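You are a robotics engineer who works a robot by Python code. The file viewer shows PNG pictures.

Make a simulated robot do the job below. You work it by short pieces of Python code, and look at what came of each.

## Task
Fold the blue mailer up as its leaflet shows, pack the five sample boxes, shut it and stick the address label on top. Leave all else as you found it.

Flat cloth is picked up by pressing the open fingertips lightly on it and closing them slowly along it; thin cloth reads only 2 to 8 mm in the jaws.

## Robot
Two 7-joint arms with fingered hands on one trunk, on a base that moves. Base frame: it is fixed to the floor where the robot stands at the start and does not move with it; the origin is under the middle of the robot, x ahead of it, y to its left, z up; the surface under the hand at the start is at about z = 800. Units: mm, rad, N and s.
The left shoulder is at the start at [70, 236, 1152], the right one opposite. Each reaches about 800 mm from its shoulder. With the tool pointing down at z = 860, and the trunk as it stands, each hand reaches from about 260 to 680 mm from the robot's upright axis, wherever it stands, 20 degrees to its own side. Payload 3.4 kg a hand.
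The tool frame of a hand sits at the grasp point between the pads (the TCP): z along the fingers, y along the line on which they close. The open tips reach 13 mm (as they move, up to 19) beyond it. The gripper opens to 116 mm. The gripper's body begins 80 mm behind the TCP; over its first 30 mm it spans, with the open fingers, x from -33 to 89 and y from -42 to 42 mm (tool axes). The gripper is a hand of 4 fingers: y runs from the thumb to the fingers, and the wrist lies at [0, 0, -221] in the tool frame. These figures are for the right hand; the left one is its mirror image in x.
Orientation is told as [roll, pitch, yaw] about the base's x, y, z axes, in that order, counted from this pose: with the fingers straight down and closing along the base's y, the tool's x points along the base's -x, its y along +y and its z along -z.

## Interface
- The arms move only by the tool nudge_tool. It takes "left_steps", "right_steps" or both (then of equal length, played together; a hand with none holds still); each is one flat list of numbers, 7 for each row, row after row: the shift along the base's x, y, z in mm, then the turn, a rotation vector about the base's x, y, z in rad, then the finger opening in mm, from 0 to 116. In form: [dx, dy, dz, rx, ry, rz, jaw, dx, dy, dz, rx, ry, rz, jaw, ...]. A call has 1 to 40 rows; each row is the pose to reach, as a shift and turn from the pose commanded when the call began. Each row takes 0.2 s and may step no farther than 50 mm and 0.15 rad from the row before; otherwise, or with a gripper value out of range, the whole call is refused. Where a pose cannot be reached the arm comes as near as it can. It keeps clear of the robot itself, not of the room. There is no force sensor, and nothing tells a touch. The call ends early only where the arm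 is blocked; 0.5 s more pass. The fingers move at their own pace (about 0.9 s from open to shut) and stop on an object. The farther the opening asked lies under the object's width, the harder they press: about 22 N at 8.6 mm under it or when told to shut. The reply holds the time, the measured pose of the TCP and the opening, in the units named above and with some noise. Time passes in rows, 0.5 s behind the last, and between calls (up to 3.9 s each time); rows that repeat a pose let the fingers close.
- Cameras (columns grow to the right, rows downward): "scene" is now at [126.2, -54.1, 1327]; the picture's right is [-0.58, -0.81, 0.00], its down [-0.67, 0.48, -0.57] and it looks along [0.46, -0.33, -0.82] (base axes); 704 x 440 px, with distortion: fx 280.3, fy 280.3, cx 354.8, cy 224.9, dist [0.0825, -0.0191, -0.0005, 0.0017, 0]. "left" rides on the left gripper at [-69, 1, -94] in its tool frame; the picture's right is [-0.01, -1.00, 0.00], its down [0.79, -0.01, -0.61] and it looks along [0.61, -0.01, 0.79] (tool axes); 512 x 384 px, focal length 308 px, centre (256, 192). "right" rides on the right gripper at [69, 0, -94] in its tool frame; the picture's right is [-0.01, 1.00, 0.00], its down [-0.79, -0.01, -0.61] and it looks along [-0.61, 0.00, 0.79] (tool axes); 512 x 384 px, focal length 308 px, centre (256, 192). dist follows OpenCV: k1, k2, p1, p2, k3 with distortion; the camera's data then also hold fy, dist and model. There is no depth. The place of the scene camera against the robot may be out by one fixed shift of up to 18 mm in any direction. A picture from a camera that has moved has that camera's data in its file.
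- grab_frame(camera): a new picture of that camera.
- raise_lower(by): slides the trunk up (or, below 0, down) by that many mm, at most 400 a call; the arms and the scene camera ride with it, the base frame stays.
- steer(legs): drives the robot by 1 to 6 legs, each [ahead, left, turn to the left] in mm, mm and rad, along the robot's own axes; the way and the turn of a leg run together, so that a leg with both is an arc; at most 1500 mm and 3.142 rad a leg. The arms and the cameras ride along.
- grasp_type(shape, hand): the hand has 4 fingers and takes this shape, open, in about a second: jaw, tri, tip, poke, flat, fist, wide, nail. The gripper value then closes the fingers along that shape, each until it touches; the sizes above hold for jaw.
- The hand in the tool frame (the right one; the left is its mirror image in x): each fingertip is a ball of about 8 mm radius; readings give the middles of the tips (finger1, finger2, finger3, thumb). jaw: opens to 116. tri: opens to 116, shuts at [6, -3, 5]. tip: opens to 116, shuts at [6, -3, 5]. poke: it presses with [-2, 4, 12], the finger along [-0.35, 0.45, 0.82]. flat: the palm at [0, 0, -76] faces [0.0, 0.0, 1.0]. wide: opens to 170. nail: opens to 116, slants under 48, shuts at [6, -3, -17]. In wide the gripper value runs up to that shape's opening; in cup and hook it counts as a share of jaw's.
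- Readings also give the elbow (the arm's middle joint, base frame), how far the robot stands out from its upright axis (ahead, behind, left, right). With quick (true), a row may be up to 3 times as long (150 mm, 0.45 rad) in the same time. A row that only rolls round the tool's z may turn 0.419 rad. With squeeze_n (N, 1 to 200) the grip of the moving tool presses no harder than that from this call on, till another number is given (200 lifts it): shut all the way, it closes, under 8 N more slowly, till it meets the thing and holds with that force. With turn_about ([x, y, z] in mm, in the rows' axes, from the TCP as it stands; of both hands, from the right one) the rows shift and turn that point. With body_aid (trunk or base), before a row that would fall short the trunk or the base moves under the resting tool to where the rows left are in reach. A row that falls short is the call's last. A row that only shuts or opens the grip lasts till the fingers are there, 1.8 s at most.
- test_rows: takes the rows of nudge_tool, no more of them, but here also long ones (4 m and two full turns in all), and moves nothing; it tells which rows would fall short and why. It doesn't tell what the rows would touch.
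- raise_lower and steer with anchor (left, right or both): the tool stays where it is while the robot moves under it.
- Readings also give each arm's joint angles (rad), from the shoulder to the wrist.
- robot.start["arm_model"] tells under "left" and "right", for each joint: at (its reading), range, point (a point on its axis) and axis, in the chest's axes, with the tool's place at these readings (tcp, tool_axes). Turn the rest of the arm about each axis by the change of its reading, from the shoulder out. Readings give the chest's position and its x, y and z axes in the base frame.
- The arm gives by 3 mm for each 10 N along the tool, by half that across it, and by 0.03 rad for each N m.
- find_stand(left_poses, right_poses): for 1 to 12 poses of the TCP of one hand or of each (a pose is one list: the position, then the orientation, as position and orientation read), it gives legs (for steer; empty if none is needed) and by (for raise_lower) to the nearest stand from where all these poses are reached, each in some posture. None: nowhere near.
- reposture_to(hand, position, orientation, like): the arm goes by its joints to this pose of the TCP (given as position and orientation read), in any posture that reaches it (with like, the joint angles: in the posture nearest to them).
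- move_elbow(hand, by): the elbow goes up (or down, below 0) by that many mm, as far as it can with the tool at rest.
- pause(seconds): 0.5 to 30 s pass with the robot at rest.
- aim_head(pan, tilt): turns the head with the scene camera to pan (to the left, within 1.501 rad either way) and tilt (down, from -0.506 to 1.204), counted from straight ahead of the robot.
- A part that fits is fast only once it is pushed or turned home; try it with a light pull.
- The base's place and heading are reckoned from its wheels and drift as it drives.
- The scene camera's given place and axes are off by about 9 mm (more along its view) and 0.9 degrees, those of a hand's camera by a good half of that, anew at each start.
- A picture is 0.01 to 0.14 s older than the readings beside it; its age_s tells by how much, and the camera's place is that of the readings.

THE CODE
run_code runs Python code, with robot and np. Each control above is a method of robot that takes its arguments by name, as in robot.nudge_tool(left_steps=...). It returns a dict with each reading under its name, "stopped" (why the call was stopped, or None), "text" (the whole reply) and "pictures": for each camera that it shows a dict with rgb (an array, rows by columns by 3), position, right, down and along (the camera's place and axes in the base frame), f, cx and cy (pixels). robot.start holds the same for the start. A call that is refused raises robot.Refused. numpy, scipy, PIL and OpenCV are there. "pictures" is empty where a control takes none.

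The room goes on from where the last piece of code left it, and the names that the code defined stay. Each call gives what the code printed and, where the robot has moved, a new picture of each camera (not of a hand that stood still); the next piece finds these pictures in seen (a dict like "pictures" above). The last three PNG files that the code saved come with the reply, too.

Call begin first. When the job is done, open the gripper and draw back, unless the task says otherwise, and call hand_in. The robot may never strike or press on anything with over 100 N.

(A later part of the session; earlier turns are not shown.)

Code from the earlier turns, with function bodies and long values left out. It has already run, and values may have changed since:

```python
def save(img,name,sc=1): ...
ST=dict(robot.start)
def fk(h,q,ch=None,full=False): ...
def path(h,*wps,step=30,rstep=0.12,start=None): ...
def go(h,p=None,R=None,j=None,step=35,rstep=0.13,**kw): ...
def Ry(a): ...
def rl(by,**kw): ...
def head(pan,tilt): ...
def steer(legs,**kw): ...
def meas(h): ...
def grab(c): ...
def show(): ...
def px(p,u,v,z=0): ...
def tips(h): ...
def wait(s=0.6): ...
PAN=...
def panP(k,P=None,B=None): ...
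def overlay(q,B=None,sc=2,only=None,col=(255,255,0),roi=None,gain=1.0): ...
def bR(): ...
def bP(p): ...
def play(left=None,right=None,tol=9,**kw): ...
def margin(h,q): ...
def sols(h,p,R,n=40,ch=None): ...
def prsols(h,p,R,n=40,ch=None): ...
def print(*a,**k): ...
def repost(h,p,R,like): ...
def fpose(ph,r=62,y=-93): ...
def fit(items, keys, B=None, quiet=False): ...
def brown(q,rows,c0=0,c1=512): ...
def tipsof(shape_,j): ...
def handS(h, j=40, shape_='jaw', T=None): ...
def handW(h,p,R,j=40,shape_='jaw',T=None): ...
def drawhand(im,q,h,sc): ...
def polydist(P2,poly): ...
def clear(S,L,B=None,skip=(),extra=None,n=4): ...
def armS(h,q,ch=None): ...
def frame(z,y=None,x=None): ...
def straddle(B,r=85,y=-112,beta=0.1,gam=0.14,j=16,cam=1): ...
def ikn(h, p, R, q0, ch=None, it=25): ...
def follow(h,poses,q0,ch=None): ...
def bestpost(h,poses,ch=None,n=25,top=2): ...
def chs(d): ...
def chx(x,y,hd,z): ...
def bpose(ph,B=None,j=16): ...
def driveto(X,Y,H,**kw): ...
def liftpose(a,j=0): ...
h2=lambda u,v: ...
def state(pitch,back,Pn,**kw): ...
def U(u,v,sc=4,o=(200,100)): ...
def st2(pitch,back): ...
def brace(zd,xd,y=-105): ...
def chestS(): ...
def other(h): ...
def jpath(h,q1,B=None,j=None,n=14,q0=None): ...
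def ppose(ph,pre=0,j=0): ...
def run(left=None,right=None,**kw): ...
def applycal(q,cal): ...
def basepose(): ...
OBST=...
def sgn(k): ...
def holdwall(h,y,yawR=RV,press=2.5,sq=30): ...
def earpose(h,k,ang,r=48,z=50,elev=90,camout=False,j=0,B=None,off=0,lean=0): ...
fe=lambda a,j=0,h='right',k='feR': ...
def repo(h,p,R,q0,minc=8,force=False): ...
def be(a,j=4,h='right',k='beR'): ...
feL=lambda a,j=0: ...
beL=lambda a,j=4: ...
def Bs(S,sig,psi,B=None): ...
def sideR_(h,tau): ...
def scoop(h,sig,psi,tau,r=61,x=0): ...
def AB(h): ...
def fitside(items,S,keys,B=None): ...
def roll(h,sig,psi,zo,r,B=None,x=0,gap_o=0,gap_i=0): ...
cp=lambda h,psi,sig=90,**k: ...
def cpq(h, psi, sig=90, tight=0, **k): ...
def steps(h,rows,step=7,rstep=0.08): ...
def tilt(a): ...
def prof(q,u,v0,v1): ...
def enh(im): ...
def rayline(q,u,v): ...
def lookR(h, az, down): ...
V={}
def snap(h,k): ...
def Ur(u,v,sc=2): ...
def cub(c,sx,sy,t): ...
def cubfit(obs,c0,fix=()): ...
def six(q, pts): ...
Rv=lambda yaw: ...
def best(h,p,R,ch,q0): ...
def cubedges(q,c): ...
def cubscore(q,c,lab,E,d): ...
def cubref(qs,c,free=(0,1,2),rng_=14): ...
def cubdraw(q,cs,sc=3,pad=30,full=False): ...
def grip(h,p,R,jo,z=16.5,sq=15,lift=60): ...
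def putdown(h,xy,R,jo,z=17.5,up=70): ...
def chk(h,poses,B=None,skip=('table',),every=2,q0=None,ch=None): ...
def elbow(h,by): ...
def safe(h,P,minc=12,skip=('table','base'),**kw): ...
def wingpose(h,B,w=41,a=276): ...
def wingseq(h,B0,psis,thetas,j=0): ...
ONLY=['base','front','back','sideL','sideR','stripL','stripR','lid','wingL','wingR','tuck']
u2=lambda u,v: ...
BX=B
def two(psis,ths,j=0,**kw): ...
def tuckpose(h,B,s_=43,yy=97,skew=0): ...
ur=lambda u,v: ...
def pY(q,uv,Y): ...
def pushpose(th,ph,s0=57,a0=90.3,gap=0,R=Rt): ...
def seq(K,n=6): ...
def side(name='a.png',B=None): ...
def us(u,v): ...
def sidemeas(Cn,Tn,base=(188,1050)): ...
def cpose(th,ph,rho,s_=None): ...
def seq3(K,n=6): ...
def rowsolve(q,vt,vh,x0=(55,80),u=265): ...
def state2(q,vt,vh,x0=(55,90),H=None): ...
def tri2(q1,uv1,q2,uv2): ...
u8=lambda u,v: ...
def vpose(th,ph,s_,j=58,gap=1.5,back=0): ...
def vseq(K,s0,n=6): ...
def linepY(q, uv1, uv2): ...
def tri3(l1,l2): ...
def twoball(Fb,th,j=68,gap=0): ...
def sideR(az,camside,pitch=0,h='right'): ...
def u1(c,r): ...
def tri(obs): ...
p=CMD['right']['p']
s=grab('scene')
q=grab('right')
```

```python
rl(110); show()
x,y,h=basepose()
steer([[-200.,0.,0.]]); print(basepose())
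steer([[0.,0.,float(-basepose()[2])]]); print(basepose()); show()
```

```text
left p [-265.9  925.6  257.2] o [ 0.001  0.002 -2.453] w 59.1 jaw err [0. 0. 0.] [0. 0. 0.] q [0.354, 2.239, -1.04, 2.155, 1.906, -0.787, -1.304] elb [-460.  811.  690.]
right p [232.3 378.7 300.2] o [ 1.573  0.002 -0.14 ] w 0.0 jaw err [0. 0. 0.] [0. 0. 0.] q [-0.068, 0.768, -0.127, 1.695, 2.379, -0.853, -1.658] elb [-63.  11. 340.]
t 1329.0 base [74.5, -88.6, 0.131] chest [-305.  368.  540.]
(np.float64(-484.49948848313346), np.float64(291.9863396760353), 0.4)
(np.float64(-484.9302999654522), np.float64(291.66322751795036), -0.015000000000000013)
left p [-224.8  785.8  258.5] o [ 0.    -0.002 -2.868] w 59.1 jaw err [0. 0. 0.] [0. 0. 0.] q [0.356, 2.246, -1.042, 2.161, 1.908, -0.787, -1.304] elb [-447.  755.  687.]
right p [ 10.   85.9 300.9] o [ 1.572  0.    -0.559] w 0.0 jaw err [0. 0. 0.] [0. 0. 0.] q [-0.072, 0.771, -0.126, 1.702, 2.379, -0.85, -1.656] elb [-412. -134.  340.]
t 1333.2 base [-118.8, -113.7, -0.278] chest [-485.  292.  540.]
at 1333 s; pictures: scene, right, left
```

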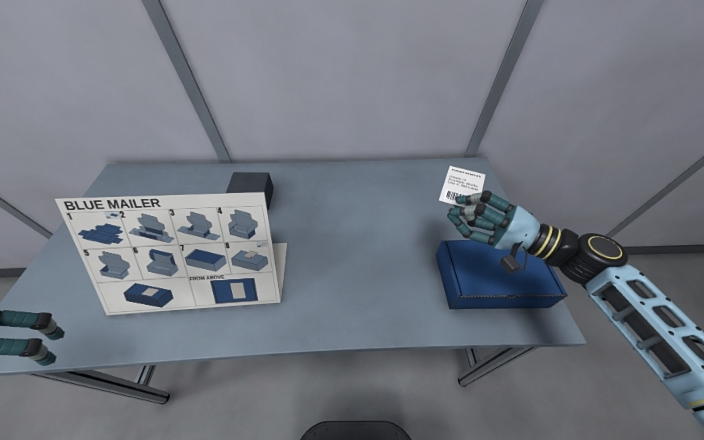

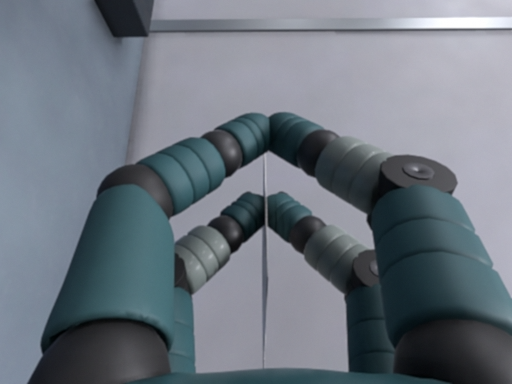

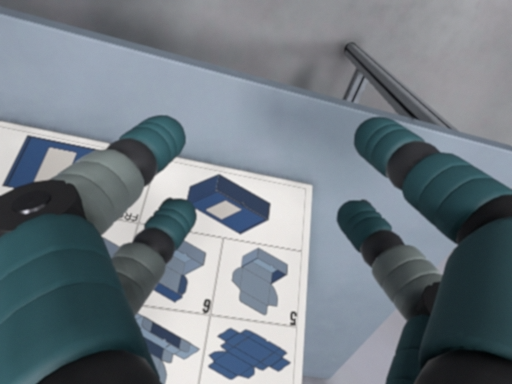

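```python
head(-1.1,0.8); q=grab('scene'); save(q['rgb'],'a.png',2)
print(PAN['lid'],PAN['tuck'],PAN['wingL']); print(panP('lid'),panP('tuck'),panP('wingL'))
th=np.radians(33)
Rp=Ry(th)@sideR(np.radians(82),1)
pin=bP([57.7-106.5*np.cos(th),-18,81+106.5*np.sin(th)])
pR=pin-Rp@np.array([-19,0,5.])
print(pR, clear(*handW('right',pR,Rp,0),skip=('table',)))
pL=bP([57.7+17,-20,81+15])
for b in [(-470,-92,500),(-420,-150,500),(-420,-150,540),(-420,-100,540),(-420,-200,540)]:
    ch=chx(b[0],b[1],0,b[2])
    print(b)
    for m,Q in bestpost('right',[(pR,Rp),(pR+[-30,0,20],Rp),(pR+[0,0,80],Rp)],ch): print('  R',round(m,2),Q[0].round(2),fk('right',Q[0],ch,True)[2][3].round())
    for yaw in (0,-0.5,0.5):
        for m,Q in bestpost('left',[(pL,Rv(yaw)),(pL+[0,0,60],Rv(yaw))],ch,top=1): print('  L',yaw,round(m,2),Q[0].round(2),fk('left',Q[0],ch,True)[2][3].round())
```

```text
[(161, -114.5), (320, -114.5), (320, 114.5), (161, 114.5)] [(320, -110), (372, -110), (386, -104), (392, -90), (392, 90), (386, 104), (372, 110), (320, 110)] [(163, 114.5), (166, 128), (178, 146), (202, 165), (232, 184), (289, 184), (312, 114.5)]
[[  84.013 -202.02    80.5  ]
 [ -74.986 -201.623   80.5  ]
 [ -74.414   27.377   80.5  ]
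 [  84.586   26.979   80.5  ]] [[ -74.975 -197.123   80.5  ]
 [ -74.975 -197.123   28.5  ]
 [ -74.96  -191.123   14.5  ]
 [ -74.925 -177.123    8.5  ]
 [ -74.475    2.877    8.5  ]
 [ -74.44    16.877   14.5  ]
 [ -74.425   22.877   28.5  ]
 [ -74.425   22.877   80.5  ]] [[ 82.586  26.984  80.5  ]
 [ 79.586  26.992  67.   ]
 [ 67.586  27.022  49.   ]
 [ 43.586  27.082  30.   ]
 [ 13.586  27.157  11.   ]
 [-43.414  27.299  11.   ]
 [-66.414  27.357  80.5  ]]
[ -45.727 -107.543  149.63 ] [(17.3, 'lid', 'prox2'), (23.2, 'tuck', 'prox2'), (25.6, 'wingR', 'palm'), (26.6, 'innerR', 'palm')]
(-470, -92, 500)
  R 0.78 [ 0.9   0.76 -1.75  1.45  0.23  0.76  1.21] [-235. -494.  362.]
  R 0.76 [ 0.09  0.36 -0.4   1.45  1.94 -1.12 -1.15] [-353. -413.  244.]
  L 0 0.22 [ 1.2  -0.18 -1.54  0.52  1.3  -1.3   2.31] [-157.   67.  405.]
  L -0.5 0.22 [ 1.2  -0.18 -1.56  0.52  1.32 -1.3   1.81] [-157.   67.  406.]
  L 0.5 0.12 [ 1.41 -0.27 -2.33  0.52  2.15 -1.1   2.77] [-151.   54.  441.]
(-420, -150, 500)
  R 0.62 [ 0.    0.39 -0.58  1.62  1.94 -0.9  -1.15] [-327. -474.  242.]
  R 0.61 [-0.09  0.22 -0.38  1.62 -1.42  1.06  2.05] [-349. -434.  230.]
  L 0 0.58 [ 1.43  0.19 -1.99  1.22 -1.55  1.11 -0.52] [-83. 114. 452.]
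  L -0.5 0.62 [ 1.35  0.22 -1.86  1.22  1.48 -1.19  2.12] [-88. 121. 433.]
  L 0.5 0.31 [ 0.88  0.19 -1.12  1.22 -2.3   1.57 -0.19] [-133.  112.  336.]
(-420, -150, 540)
  R 0.75 [ 0.81  0.62 -1.81  1.44  0.39  0.67  0.96] [-185. -522.  372.]
  R 0.75 [ 0.66  0.64 -1.59  1.44  0.11  0.64  1.14] [-209. -525.  353.]
  L 0 0.57 [ 1.28  0.17 -1.89  1.1  -1.68  1.12 -0.57] [-93. 107. 452.]
  L -0.5 0.58 [ 1.24  0.18 -1.83  1.1  -1.74  1.15 -1.07] [-96. 109. 445.]
  L 0.5 0.57 [ 1.27  0.17 -1.88  1.1  -1.69  1.13 -0.07] [-93. 107. 451.]
(-420, -100, 540)
  R 0.73 [ 0.63  0.76 -1.55  1.46  0.05  0.74  1.19] [-224. -502.  364.]
  R 0.66 [ 0.87  0.73 -1.9   1.46  0.42  0.77  0.95] [-189. -497.  391.]
  L 0 0.41 [ 1.03  0.01 -1.45  0.92 -2.07  1.33 -0.63] [-116.  113.  402.]
  L -0.5 0.42 [ 1.07  0.02 -1.53  0.92  1.14 -1.3   2.02] [-112.  113.  409.]
  L 0.5 0.42 [ 1.14  0.01 -1.67  0.92 -1.86  1.24 -0.09] [-104.  113.  424.]
(-420, -200, 540)
  R 0.8 [ 0.29  0.42 -1.04  1.39 -0.72  0.66  1.65] [-265. -524.  296.]
  R 0.8 [ 0.41  0.47 -1.23  1.39 -0.44  0.59  1.49] [-241. -535.  310.]
  L 0 0.43 [ 0.86  0.32 -1.21  1.23  0.91 -1.44  2.4 ] [-142.   97.  374.]
  L -0.5 0.74 [ 1.24  0.34 -1.81  1.23  1.38 -1.15  2.04] [-102.  102.  447.]
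  L 0.5 0.74 [ 1.24  0.34 -1.81  1.23 -1.77  1.15 -0.1 ] [-102.  102.  447.]
at 1335 s; pictures: scene, a.png
```

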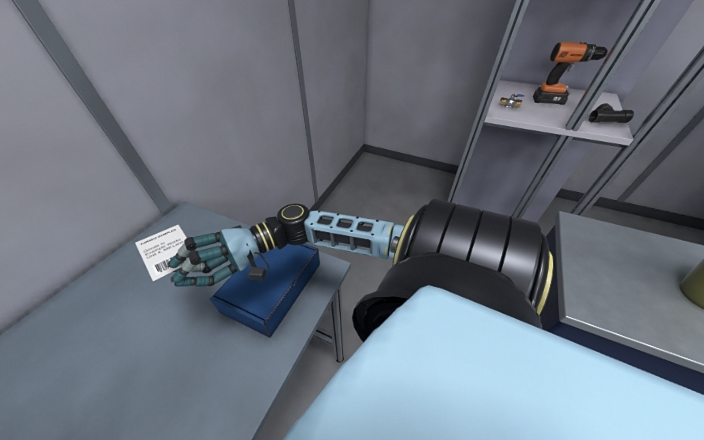

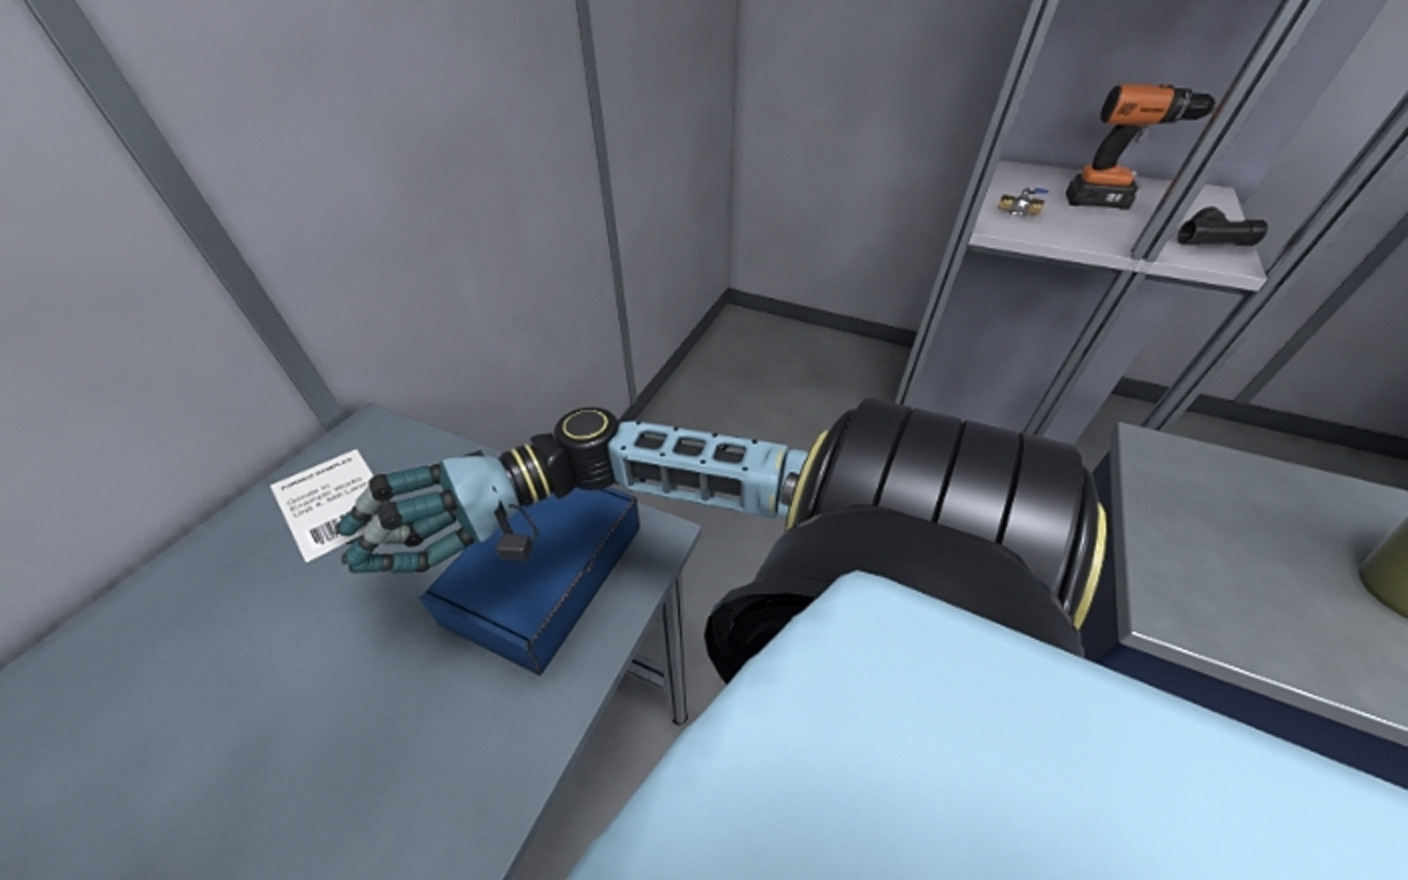

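```python
print(q['position'])
for uv in [(559,212),(562,320),(700,240),(700,370)]:
    print(uv,[px(q,*uv,z=z).round() for z in (-100,0,100)])
for uv in [(365,145),(455,168),(565,193),(450,200),(575,210)]:
    print(uv,px(q,*uv,z=-800).round())
print(ST['stands out'] if 'stands out' in ST else [k for k in ST])
```

```text
[-397.629  210.585  733.728]
(559, 212) [array([-787., -937., -100.]), array([-741., -799.,    0.]), array([-694., -662.,  100.])]
(562, 320) [array([-791., -419., -100.]), array([-744., -344.,    0.]), array([-696., -268.,  100.])]
(700, 240) [array([-1225.,  -983.,  -100.]), array([-1126.,  -840.,     0.]), array([-1026.,  -697.,   100.])]
(700, 370) [array([-1097.,  -425.,  -100.]), array([-1013.,  -348.,     0.]), array([-929., -272.,  100.])]
(365, 145) [  616. -2160.  -800.]
(455, 168) [ -293. -2152.  -800.]
(565, 193) [-1155. -2166.  -800.]
(450, 200) [ -353. -1691.  -800.]
(575, 210) [-1218. -1974.  -800.]
[531.0, 263.0, 569.0, 494.0]
at 1335 s; pictures: none, as the robot has not moved
```

```python
qc1=q
driveto(-415,290,0); driveto(-415,20,0)
head(-1.45,0.95); qc2=grab('scene'); save(qc2['rgb'],'a.png',2); show()
```

```text
base [-415.001  289.261   -0.003]
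base [-415.746   25.083    0.009]
left p [-165.3  523.8  259.1] o [ 0.003  0.001 -2.845] w 59.1 jaw err [-1.1  1.4 -0.4] [-0.002 -0.001 -0.   ] q [0.356, 2.244, -1.04, 2.159, 1.908, -0.789, -1.304] elb [-391.  492.  691.]
right p [  85.  -169.3  299.4] o [ 1.571  0.    -0.533] w 0.0 jaw err [-1.5  1.9 -0.9] [-0.001 -0.001 -0.   ] q [-0.07, 0.77, -0.126, 1.702, 2.379, -0.85, -1.656] elb [-326. -398.  341.]
t 1340.8 base [-121.3, -389.1, -0.254] chest [-414.   26.  540.]
at 1341 s; pictures: scene, right, left, a.png
```

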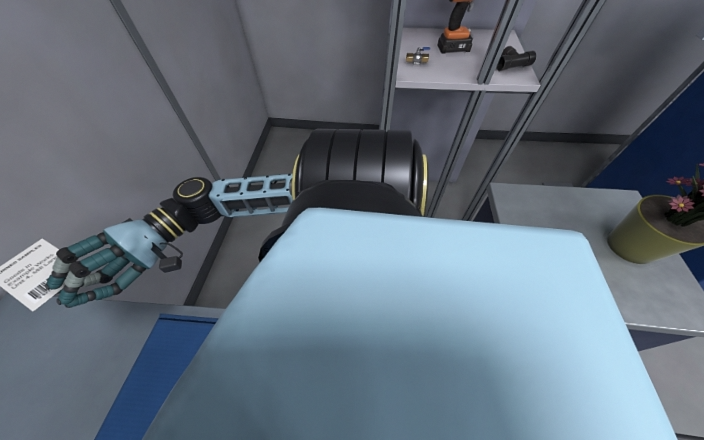

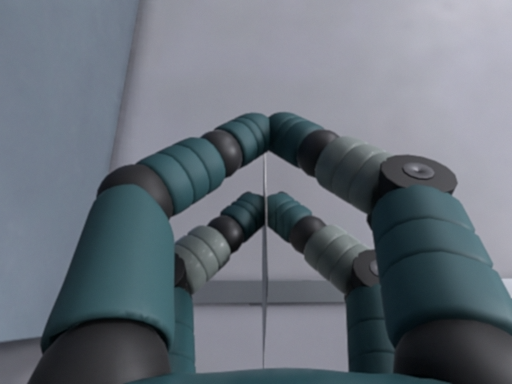

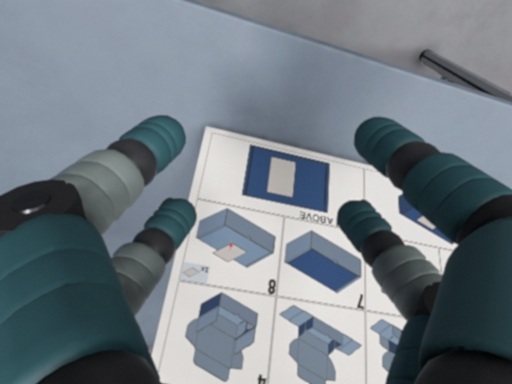

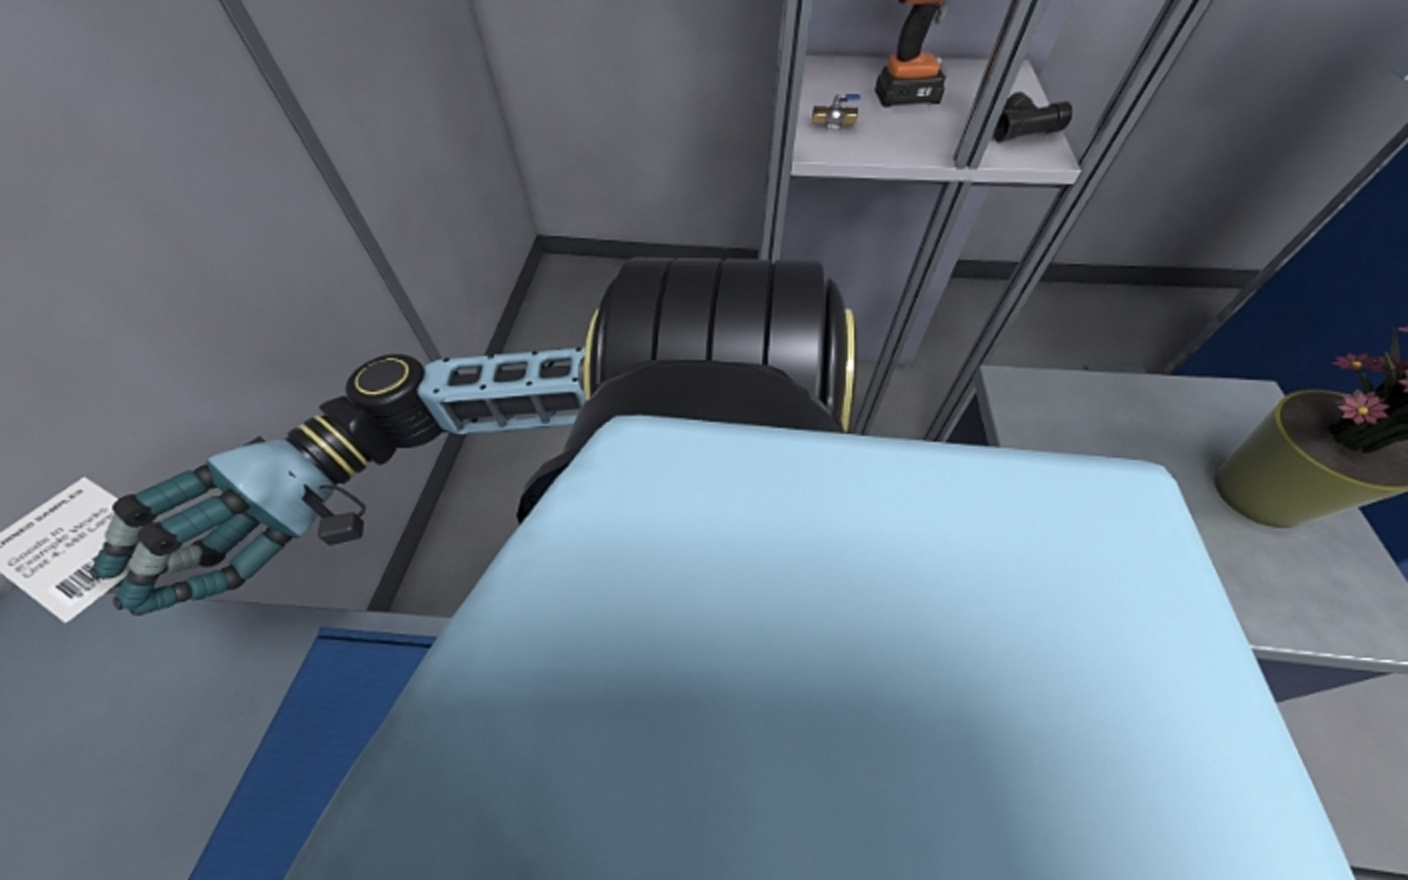

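```python
c=tri([(qc1,(559,212)),(qc2,(490,183))]); print(c, px(qc1,562,317,c[2]), px(qc2,660,327,c[2]))
print(tri([(qc1,(484,120)),(qc2,(396,82))]))
```

```text
[-720.903 -742.398   41.06 ] [-724.386 -321.403   41.06 ] [-1016.812  -330.88     41.06 ]
[ -391.369 -1226.889    87.559]
at 1341 s; pictures: none, as the robot has not moved
```

```python
head(0,1.0)
driveto(-415,-125,0); wait(0.5)
qs=grab('scene'); save(overlay(qs,only=ONLY,gain=1.4),'a.png'); show()
```

```text
base [-418.093 -116.599    0.011]
left p [-163.6  378.5  258.8] o [ 0.003  0.001 -2.845] w 59.1 jaw err [ 1.1 -0.4  0.5] [0. 0. 0.] q [0.356, 2.244, -1.042, 2.159, 1.908, -0.787, -1.304] elb [-389.  346.  687.]
right p [  86.8 -314.2  301.5] o [ 1.573  0.001 -0.534] w 0.0 jaw err [-2.3 -0.4  0.9] [ 0.002 -0.001 -0.   ] q [-0.07, 0.771, -0.126, 1.702, 2.379, -0.85, -1.656] elb [-328. -544.  342.]
t 1345.5 base [-160.4, -525.3, -0.252] chest [-413. -120.  541.]
at 1346 s; pictures: scene, right, left, a.png
```

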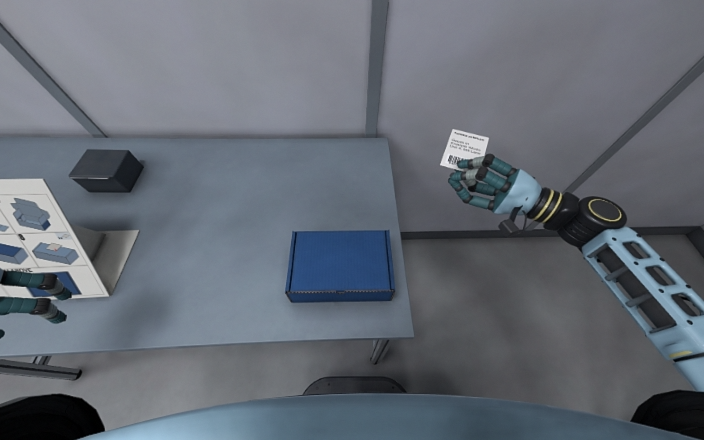

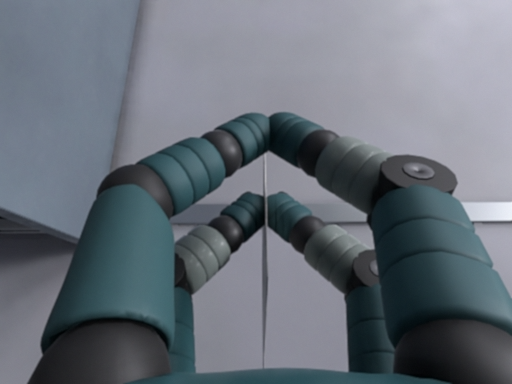

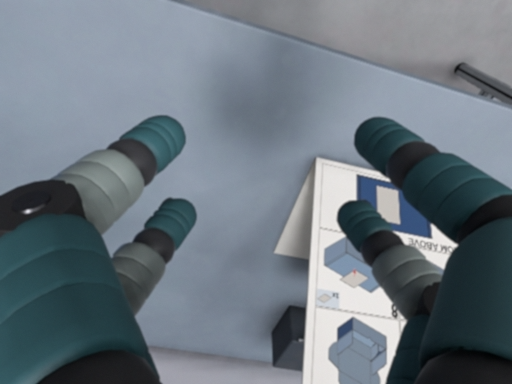

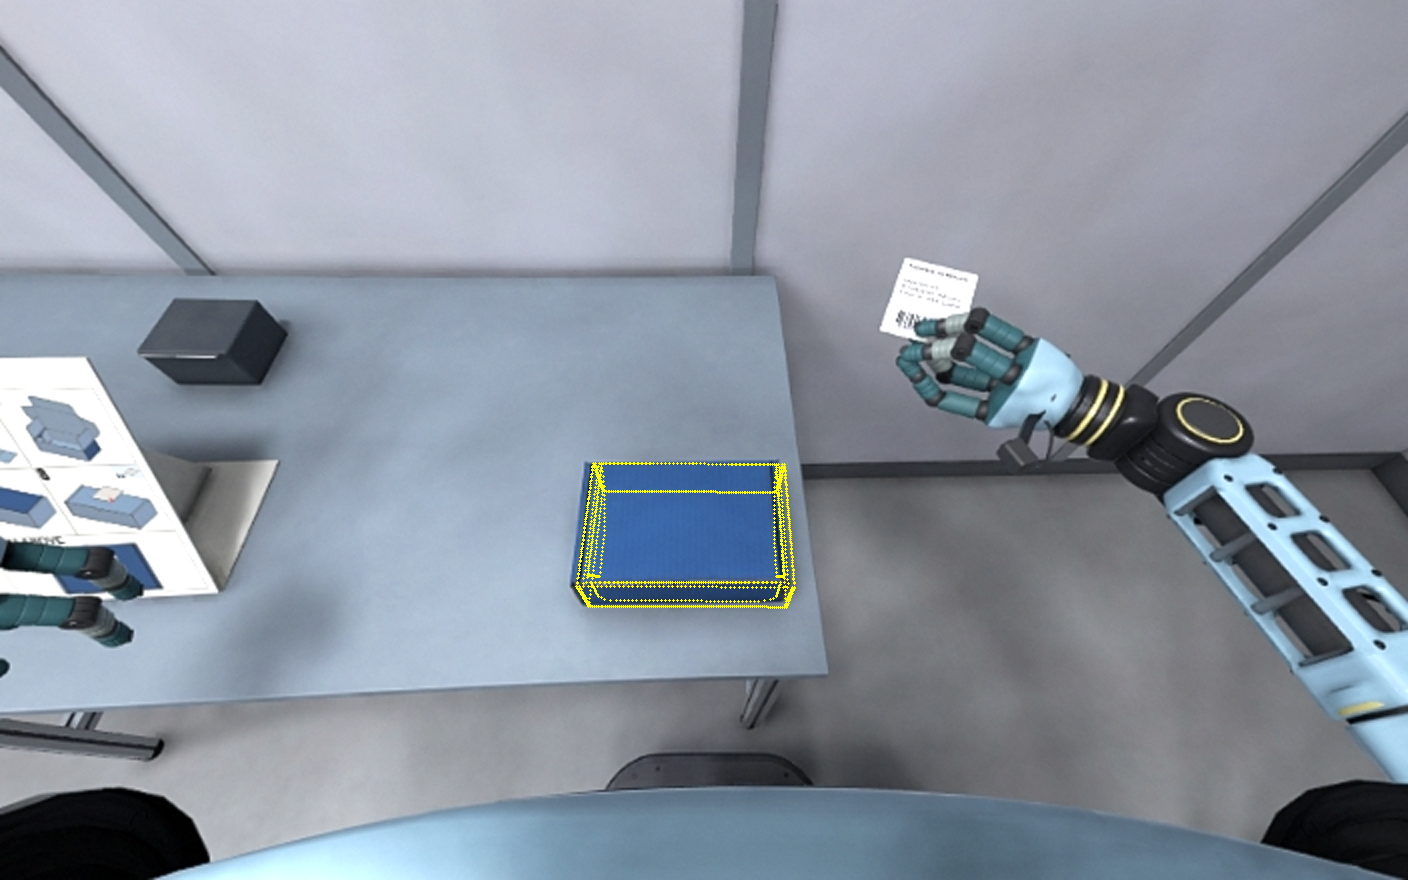

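```python
BX['y']+=6
print(px(qs,109,296,0), px(qs,413,337,0))
for p,yaw in [((40,20,250),0),((40,20,250),-0.5)]:
    for qq in sols('left',np.array(p,float),Rv(yaw),25):
        if margin('left',qq).min()>0.4 and qq[1]<1.2 and 0.9<qq[0]<1.6: print(yaw,qq.round(2),round(margin('left',qq).min(),2),jpath('left',qq)[:2])
```

```text
[-54.943 494.091   0.   ] [-159.185 -254.474    0.   ]
at 1346 s; pictures: none, as the robot has not moved
```

```python
for p,yaw in [((40,20,200),0),((40,20,200),-0.5),((0,60,200),-1.0)]:
    out=sorted([(-margin('left',qq).min(),tuple(qq)) for qq in sols('left',np.array(p,float),Rv(yaw),30)])[:5]
    for m,qq in out: print(yaw,np.round(qq,2),round(-m,2),jpath('left',np.array(qq))[:1])
```

```text
0 [ 1.68  0.59 -2.07  1.74 -1.55  1.12 -0.46] 0.49 [((90.0, 'lid', 'tip0'), np.float64(0.92), array([  0., -19., 200.]))]
0 [ 1.12  0.67 -1.39  1.74 -1.93  1.53 -0.53] 0.48 [((88.0, 'lid', 'tip0'), np.float64(0.92), array([  0.,   0., 197.]))]
0 [ 1.43  0.67 -1.76  1.74  1.41 -1.32  2.66] 0.34 [((85.0, 'sideL', 'tip3'), np.float64(0.77), array([ -8.,  92., 168.]))]
0 [ 0.82  0.57 -1.01  1.74 -2.17  1.74 -0.64] 0.27 [((86.2, 'lid', 'tip0'), np.float64(0.92), array([  5.,   2., 194.]))]
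0 [ 0.65  0.45 -0.79  1.74  0.79 -1.87  2.38] 0.13 [((79.7, 'sideL', 'tip3'), np.float64(0.85), array([ 20.,  90., 172.]))]
-0.5 [ 1.55  0.64 -1.92  1.74  1.49 -1.22  2.18] 0.65 [((76.8, 'sideL', 'tip0'), np.float64(0.77), array([ -9.,  78., 169.]))]
-0.5 [ 1.26  0.68 -1.56  1.74 -1.84  1.43 -1.  ] 0.57 [((89.3, 'lid', 'tip0'), np.float64(0.92), array([ -0.,  -3., 198.]))]
-0.5 [ 1.17  0.67 -1.45  1.74  1.24 -1.5   2.12] 0.51 [((86.2, 'sideL', 'tip3'), np.float64(0.77), array([ -7., 114., 166.]))]
-0.5 [ 1.81  0.52 -2.24  1.74 -1.43  1.   -0.97] 0.32 [((89.9, 'lid', 'tip0'), np.float64(0.92), array([  0., -27., 200.]))]
-0.5 [ 0.7   0.5  -0.86  1.74  0.85 -1.83  1.93] 0.18 [((80.9, 'sideL', 'tip3'), np.float64(0.85), array([ 18.,  91., 172.]))]
-1.0 [ 1.6   0.83 -1.99  1.95 -1.7   1.2  -1.44] 0.56 [((95.6, 'sideL', 'tip1'), np.float64(0.92), array([-40.,  21., 203.]))]
-1.0 [ 1.15  0.87 -1.47  1.95 -1.9   1.46 -1.5 ] 0.54 [((95.7, 'lid', 'tip0'), np.float64(0.92), array([-41.,  34., 200.]))]
-1.0 [ 2.04  0.54 -2.53  1.95 -1.38  0.8  -1.45] 0.03 [((90.8, 'lid', 'tip1'), np.float64(0.92), array([-37.,  -5., 200.]))]
-1.0 [ 0.41  0.5  -0.56  1.95  0.68 -1.98  1.29] 0.03 [((94.8, 'sideL', 'tip3'), np.float64(0.85), array([-14., 109., 179.]))]
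at 1346 s; pictures: none, as the robot has not moved
```

```python
repo('left',(30,10,230),Rv(0),[1.35,0.62,-1.68,1.74,-1.75,1.35,-0.5],minc=60)
show()
go('left',(70,-75,215),Rv(0),116)
save(snap('left','pl0'),'a.png',2)
save(np.rot90(overlay(V['pl0'],only=['lid','stripL','stripR','front','back'],gain=1.4),2).copy(),'b.png'); show()
```

```text
[ 1.41  0.68 -1.66  1.81 -1.74  1.42 -0.43] 0.0 [((118.2, 'lid', 'tip0'), np.float64(0.92), array([-11., -16., 228.])), ((119.8, 'leaflet', 'tip2'), np.float64(0.15), array([-42., 377., 242.]))]
left p [ 30.4  10.1 229.7] o [-0.003  0.005  0.002] w 59.8 jaw err [0. 0. 0.] [0. 0. 0.] q [1.398, 0.695, -1.641, 1.827, -1.745, 1.429, -0.428] elb [-125.  274.  499.]
right p [  87.4 -315.9  300.7] o [ 1.573  0.001 -0.534] w 0.0 jaw err [-1.7 -2.1  0.1] [ 0.002 -0.001 -0.   ] q [-0.077, 0.773, -0.122, 1.709, 2.381, -0.848, -1.656] elb [-330. -545.  341.]
t 1350.0 base [-160.4, -525.3, -0.252] chest [-411. -121.  540.]
left p [ 67.6 -76.2 215.4] o [ 0.    -0.003  0.004] w 114.8 jaw err [-2.4 -1.2  0.4] [ 0.    -0.003  0.004] q [1.374, 0.347, -1.63, 1.48, -1.751, 1.424, -0.426] elb [-87. 184. 486.]
right p [  87.2 -317.   300.5] o [ 1.576  0.002 -0.533] w 0.0 jaw err [-1.9 -3.2 -0.1] [ 0.005 -0.002  0.001] q [-0.077, 0.773, -0.12, 1.709, 2.381, -0.848, -1.656] elb [-330. -545.  341.]
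t 1351.8 base [-160.4, -525.3, -0.252] chest [-412. -121.  539.]
at 1352 s; pictures: scene, left, a.png, b.png
```

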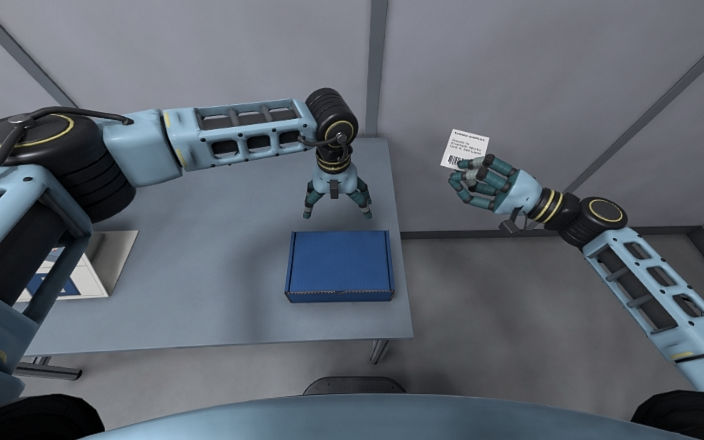

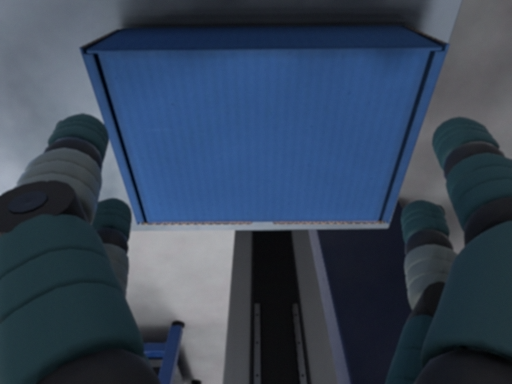

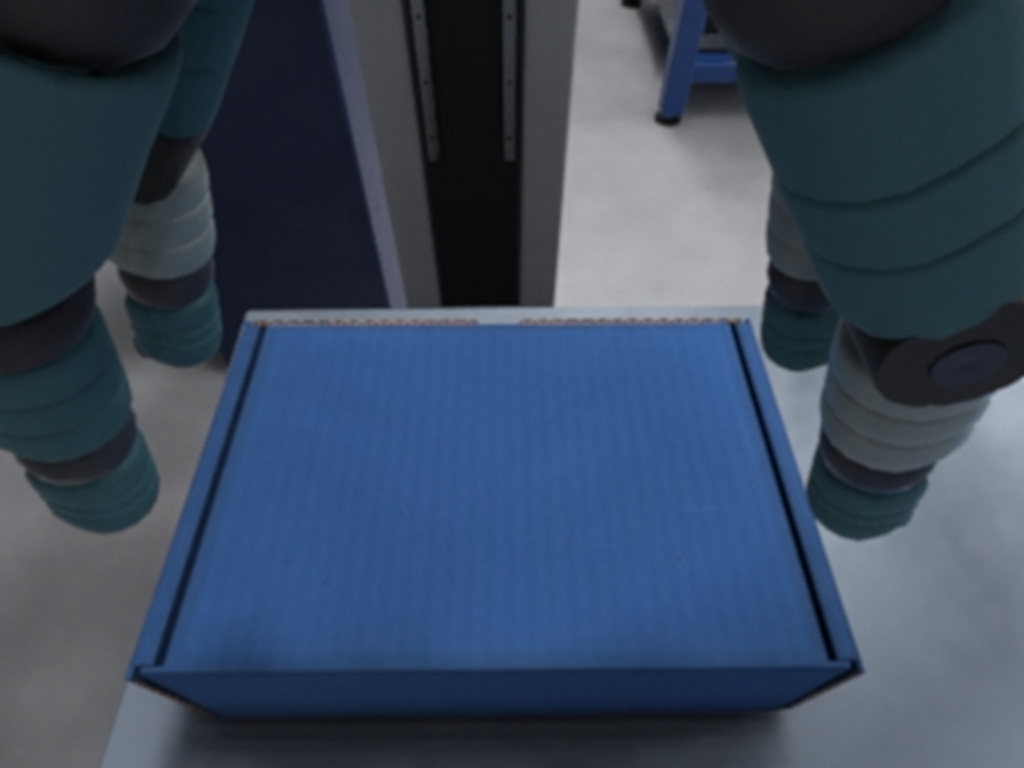

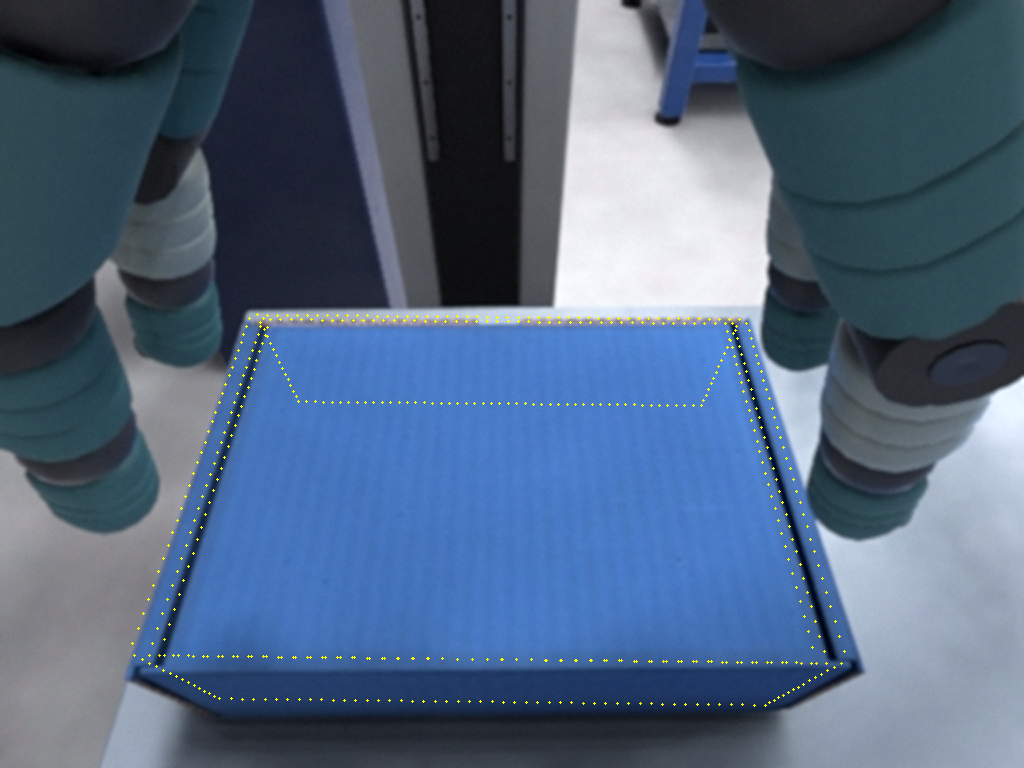

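```python
q=V['pl0']
C=np.array([px(q,*Ur(*uv),81) for uv in [(129,678),(863,671),(750,319),(246,322)]]); print(C, C.mean(0))
print('yaw',np.arctan2(-(C[1]-C[0])[0],(C[1]-C[0])[1]),np.arctan2(-(C[2]-C[3])[0],(C[2]-C[3])[1]),np.arctan2((C[0]-C[3])[1],(C[0]-C[3])[0]),np.arctan2((C[1]-C[2])[1],(C[1]-C[2])[0]))
L=np.array([px(q,*Ur(*uv),81) for uv in [(163,667),(830,661),(728,324),(267,326)]]); print(L,L.mean(0))
save(enh(qs['rgb'][210:320,270:410]),'a.png',8)
```

```text
[[  91.508 -203.24    81.   ]
 [  87.234   48.101   81.   ]
 [ -76.966   46.273   81.   ]
 [ -72.461 -206.873   81.   ]] [  7.329 -78.935  81.   ]
yaw 0.0170028754881202 0.017793324257739822 0.022150793787812578 0.011131880208575386
[[  87.937 -192.864   81.   ]
 [  84.106   37.714   81.   ]
 [ -73.456   34.48    81.   ]
 [ -69.877 -195.709   81.   ]] [  7.177 -79.095  81.   ]
at 1352 s; pictures: a.png
```

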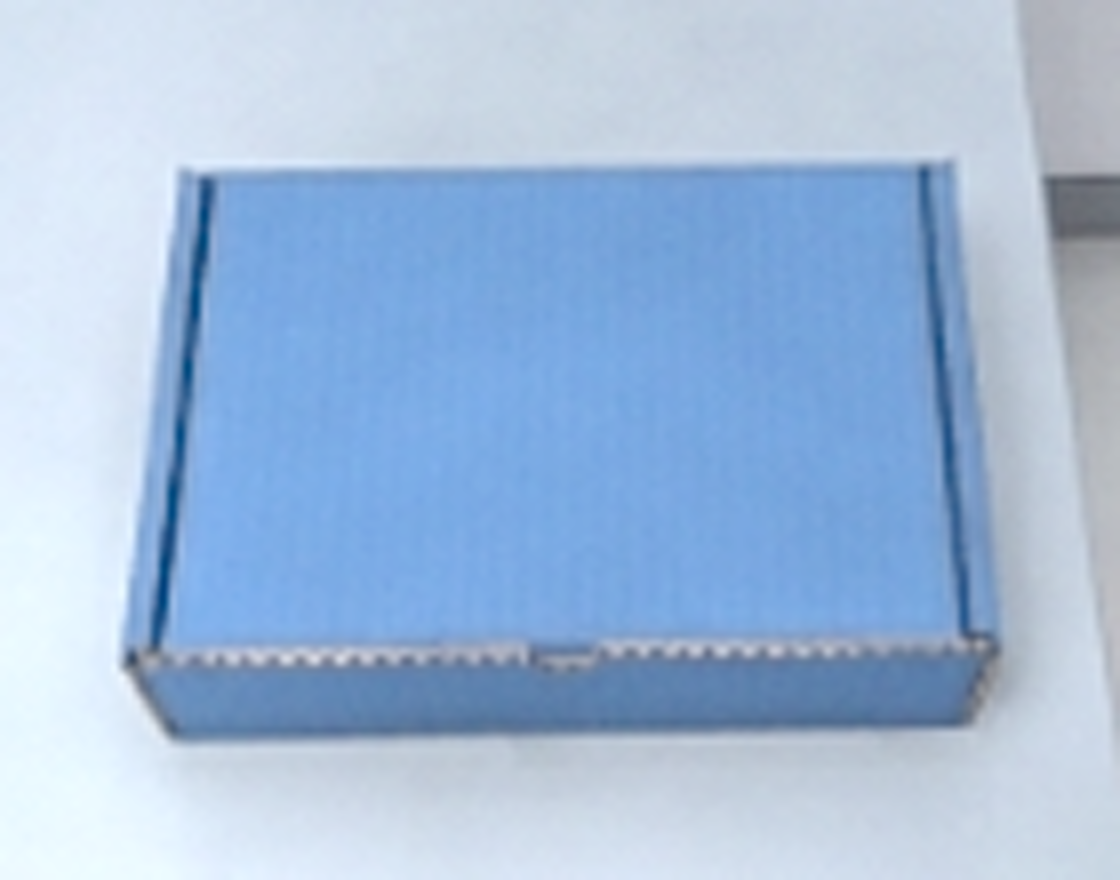

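```python
Cs=np.array([px(qs,*U(u,v,8,(270,210)),81) for u,v in [(956,160),(180,169),(123,660),(1000,645)]]); print(Cs,Cs.mean(0))
BX.update(x=6.0,y=-79.0,yaw=0.017)
Rlev=sideR(np.radians(82)+0.013,1)
PL=path('left',((120,-20,260),Rv(0),116)); safe('left',PL)
PR=path('right',((10,-230,230),Rlev,0),((-62,-98,185),Rlev,0),step=20,rstep=0.08)
safe('right',PR,squeeze_n=15); show()
```

```text
[[  90.165 -206.168   81.   ]
 [  86.017   48.6     81.   ]
 [ -78.028   45.171   81.   ]
 [ -73.591 -207.817   81.   ]] [  6.141 -80.053  81.   ]
clear 0.51 ((135.1, 'lid', 'tip1'), 0)
clear 0.49 ((53.8, 'lid', 'prox2'), 14)
left p [118.5 -20.7 259.9] o [-0.002 -0.003  0.002] w 114.8 jaw err [-1.5 -0.7 -0.1] [-0.002 -0.003  0.002] q [1.447, 0.431, -1.574, 1.37, -1.674, 1.491, -0.634] elb [-91. 206. 508.]
right p [-65.1 -98.6 185.8] o [ 1.574  0.002 -0.131] w 0.0 jaw err [-3.1 -0.6  0.8] [ 0.003  0.002 -0.004] q [-0.106, 0.456, -0.555, 1.646, 2.112, -0.909, -1.899] elb [-342. -463.  287.]
t 1357.2 base [-160.4, -525.3, -0.252] chest [-411. -120.  540.]
at 1357 s; pictures: scene, right, left
```

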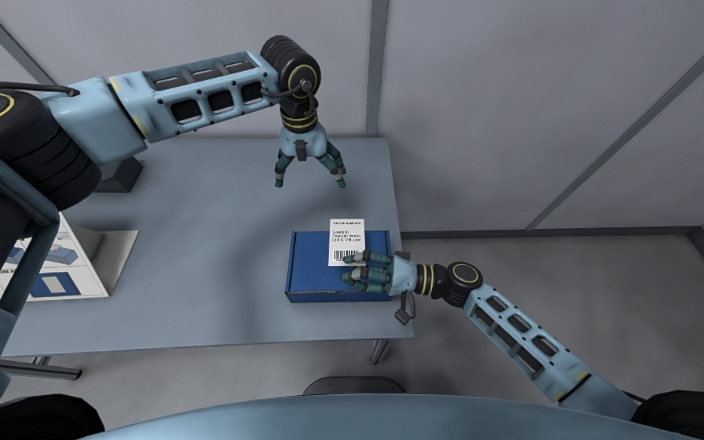

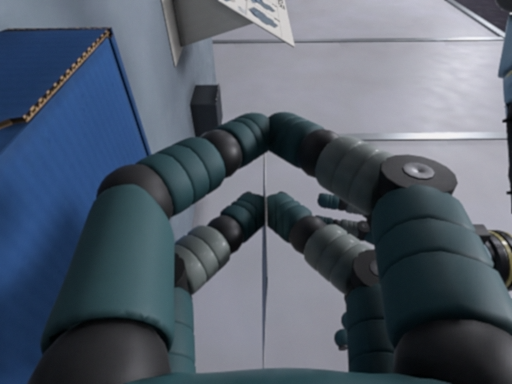

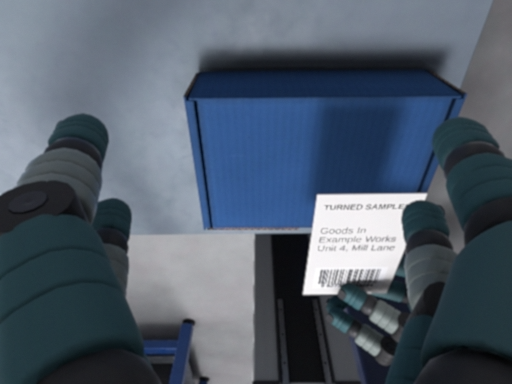

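```python
safe('left',path('left',((110,-90,255),Rv(0),116)))
save(snap('left','pl1'),'a.png',2); V['ps1']=grab('scene'); save(V['ps1']['rgb'][200:310,280:420],'b.png',8); PR1=meas('right'); show()
```

```text
clear 0.51 ((127.7, 'other:prox1', 'tip2'), 2)
left p [108.1 -90.  254.9] o [-0.002 -0.003  0.002] w 114.8 jaw err [-1.9  0.  -0.1] [-0.002 -0.003  0.002] q [1.438, 0.237, -1.58, 1.265, -1.686, 1.489, -0.545] elb [-76. 157. 505.]
right p [-65.1 -98.9 185.8] o [ 1.574  0.002 -0.131] w 0.0 jaw err [-3.1 -0.9  0.8] [ 0.003  0.002 -0.004] q [-0.106, 0.456, -0.555, 1.646, 2.112, -0.909, -1.899] elb [-344. -461.  287.]
t 1358.8 base [-160.4, -525.3, -0.252] chest [-411. -121.  541.]
at 1359 s; pictures: scene, left, a.png, b.png
```

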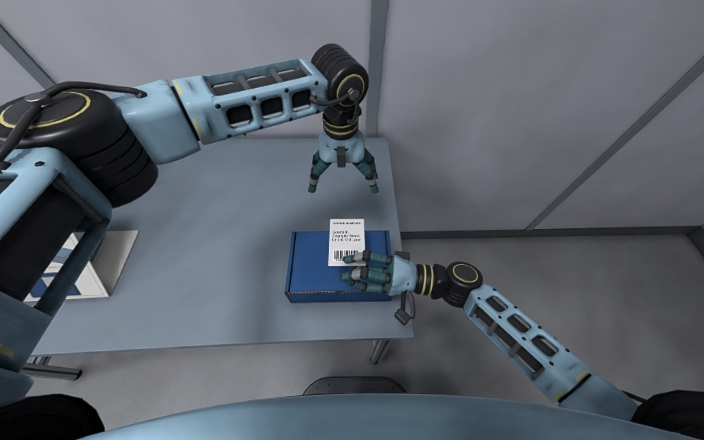

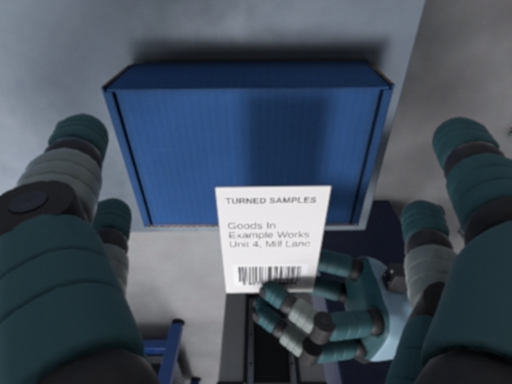

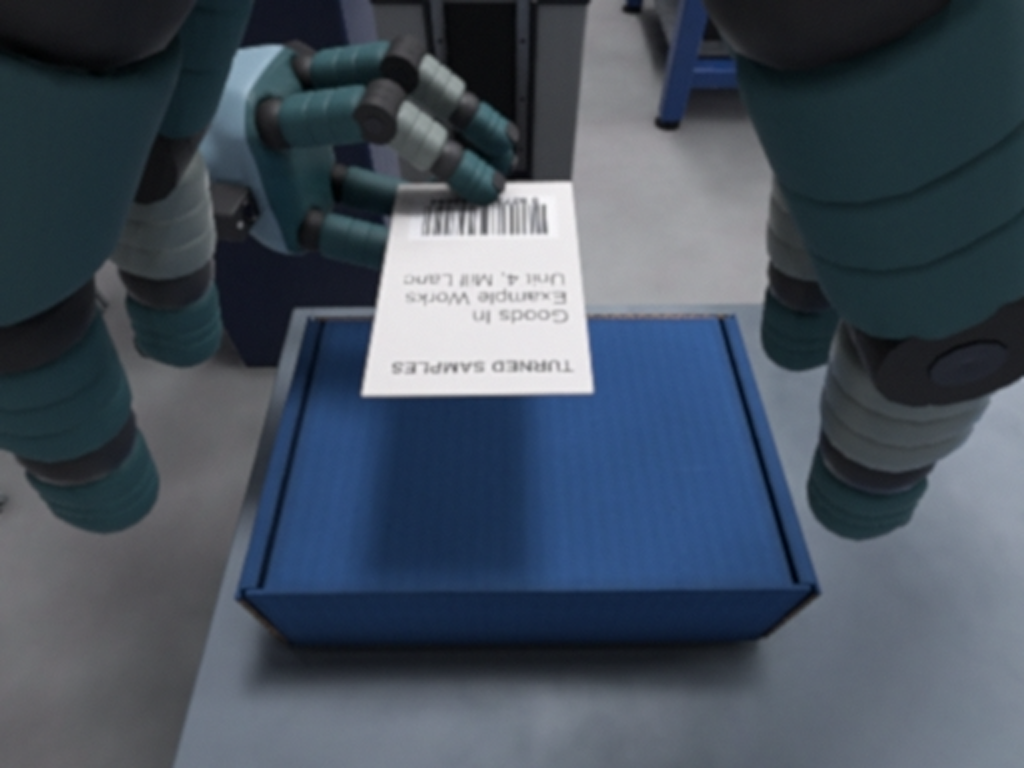

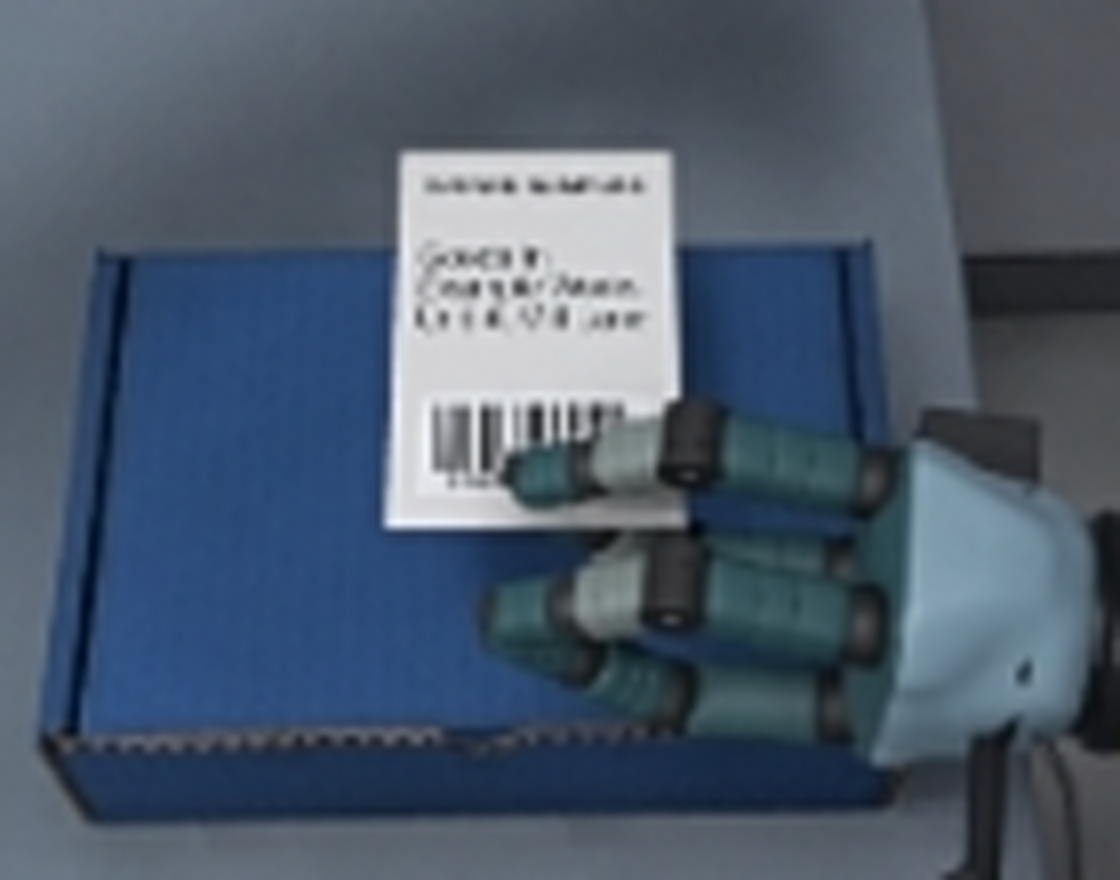

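```python
ql,q_=V['pl1'],V['ps1']
lu=[(594,392),(361,395),(399,183),(571,182)]   # back-left, back-right, front-right, front-left
su=[(400,153),(672,152),(689,526),(384,528)]
LC=np.array([tri([(ql,Ur(*a)),(q_,U(*b,8,(280,200)))]) for a,b in zip(lu,su)]); print(LC)
print([np.linalg.norm(LC[i]-LC[(i+1)%4]).round(1) for i in range(4)])
print('z-plane left',np.array([px(ql,*Ur(*a),185.8) for a in lu])); print('z-plane scene',np.array([px(q_,*U(*b,8,(280,200)),185.8) for b in su]))
LT=(LC-PR1[0])@PR1[1]; print(LT); print(tips('right'))
C=np.array([px(ql,*Ur(*uv),81) for uv in [(236,598),(820,595),(736,314),(307,316)]]); print(C, C.mean(0))
```

```text
[[  56.226  -59.155  186.056]
 [  57.359 -135.825  184.967]
 [ -57.027 -137.384  185.821]
 [ -57.709  -60.757  186.331]]
[np.float64(76.7), np.float64(114.4), np.float64(76.6), np.float64(113.9)]
z-plane left [[  56.026  -58.839  185.8  ]
 [  57.941 -135.324  185.8  ]
 [ -57.044 -136.415  185.8  ]
 [ -58.465  -60.701  185.8  ]]
z-plane scene [[  56.359  -59.401  185.8  ]
 [  56.887 -136.025  185.8  ]
 [ -56.839 -138.333  185.8  ]
 [ -57.476  -60.68   185.8  ]]
[[-115.046    0.309   55.256]
 [-126.187   -0.515  -20.612]
 [ -12.982    0.166  -37.098]
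 [  -2.296    0.412   38.785]]
[[-82.69  -92.77  191.649]
 [-45.375 -97.379 190.275]
 [-45.351 -97.048 180.576]
 [-83.057 -93.089 180.648]]
[[  91.081 -204.579   81.   ]
 [  87.485   48.056   81.   ]
 [ -78.762   46.694   81.   ]
 [ -74.811 -208.343   81.   ]] [  6.248 -79.543  81.   ]
at 1359 s; pictures: none, as the robot has not moved
```

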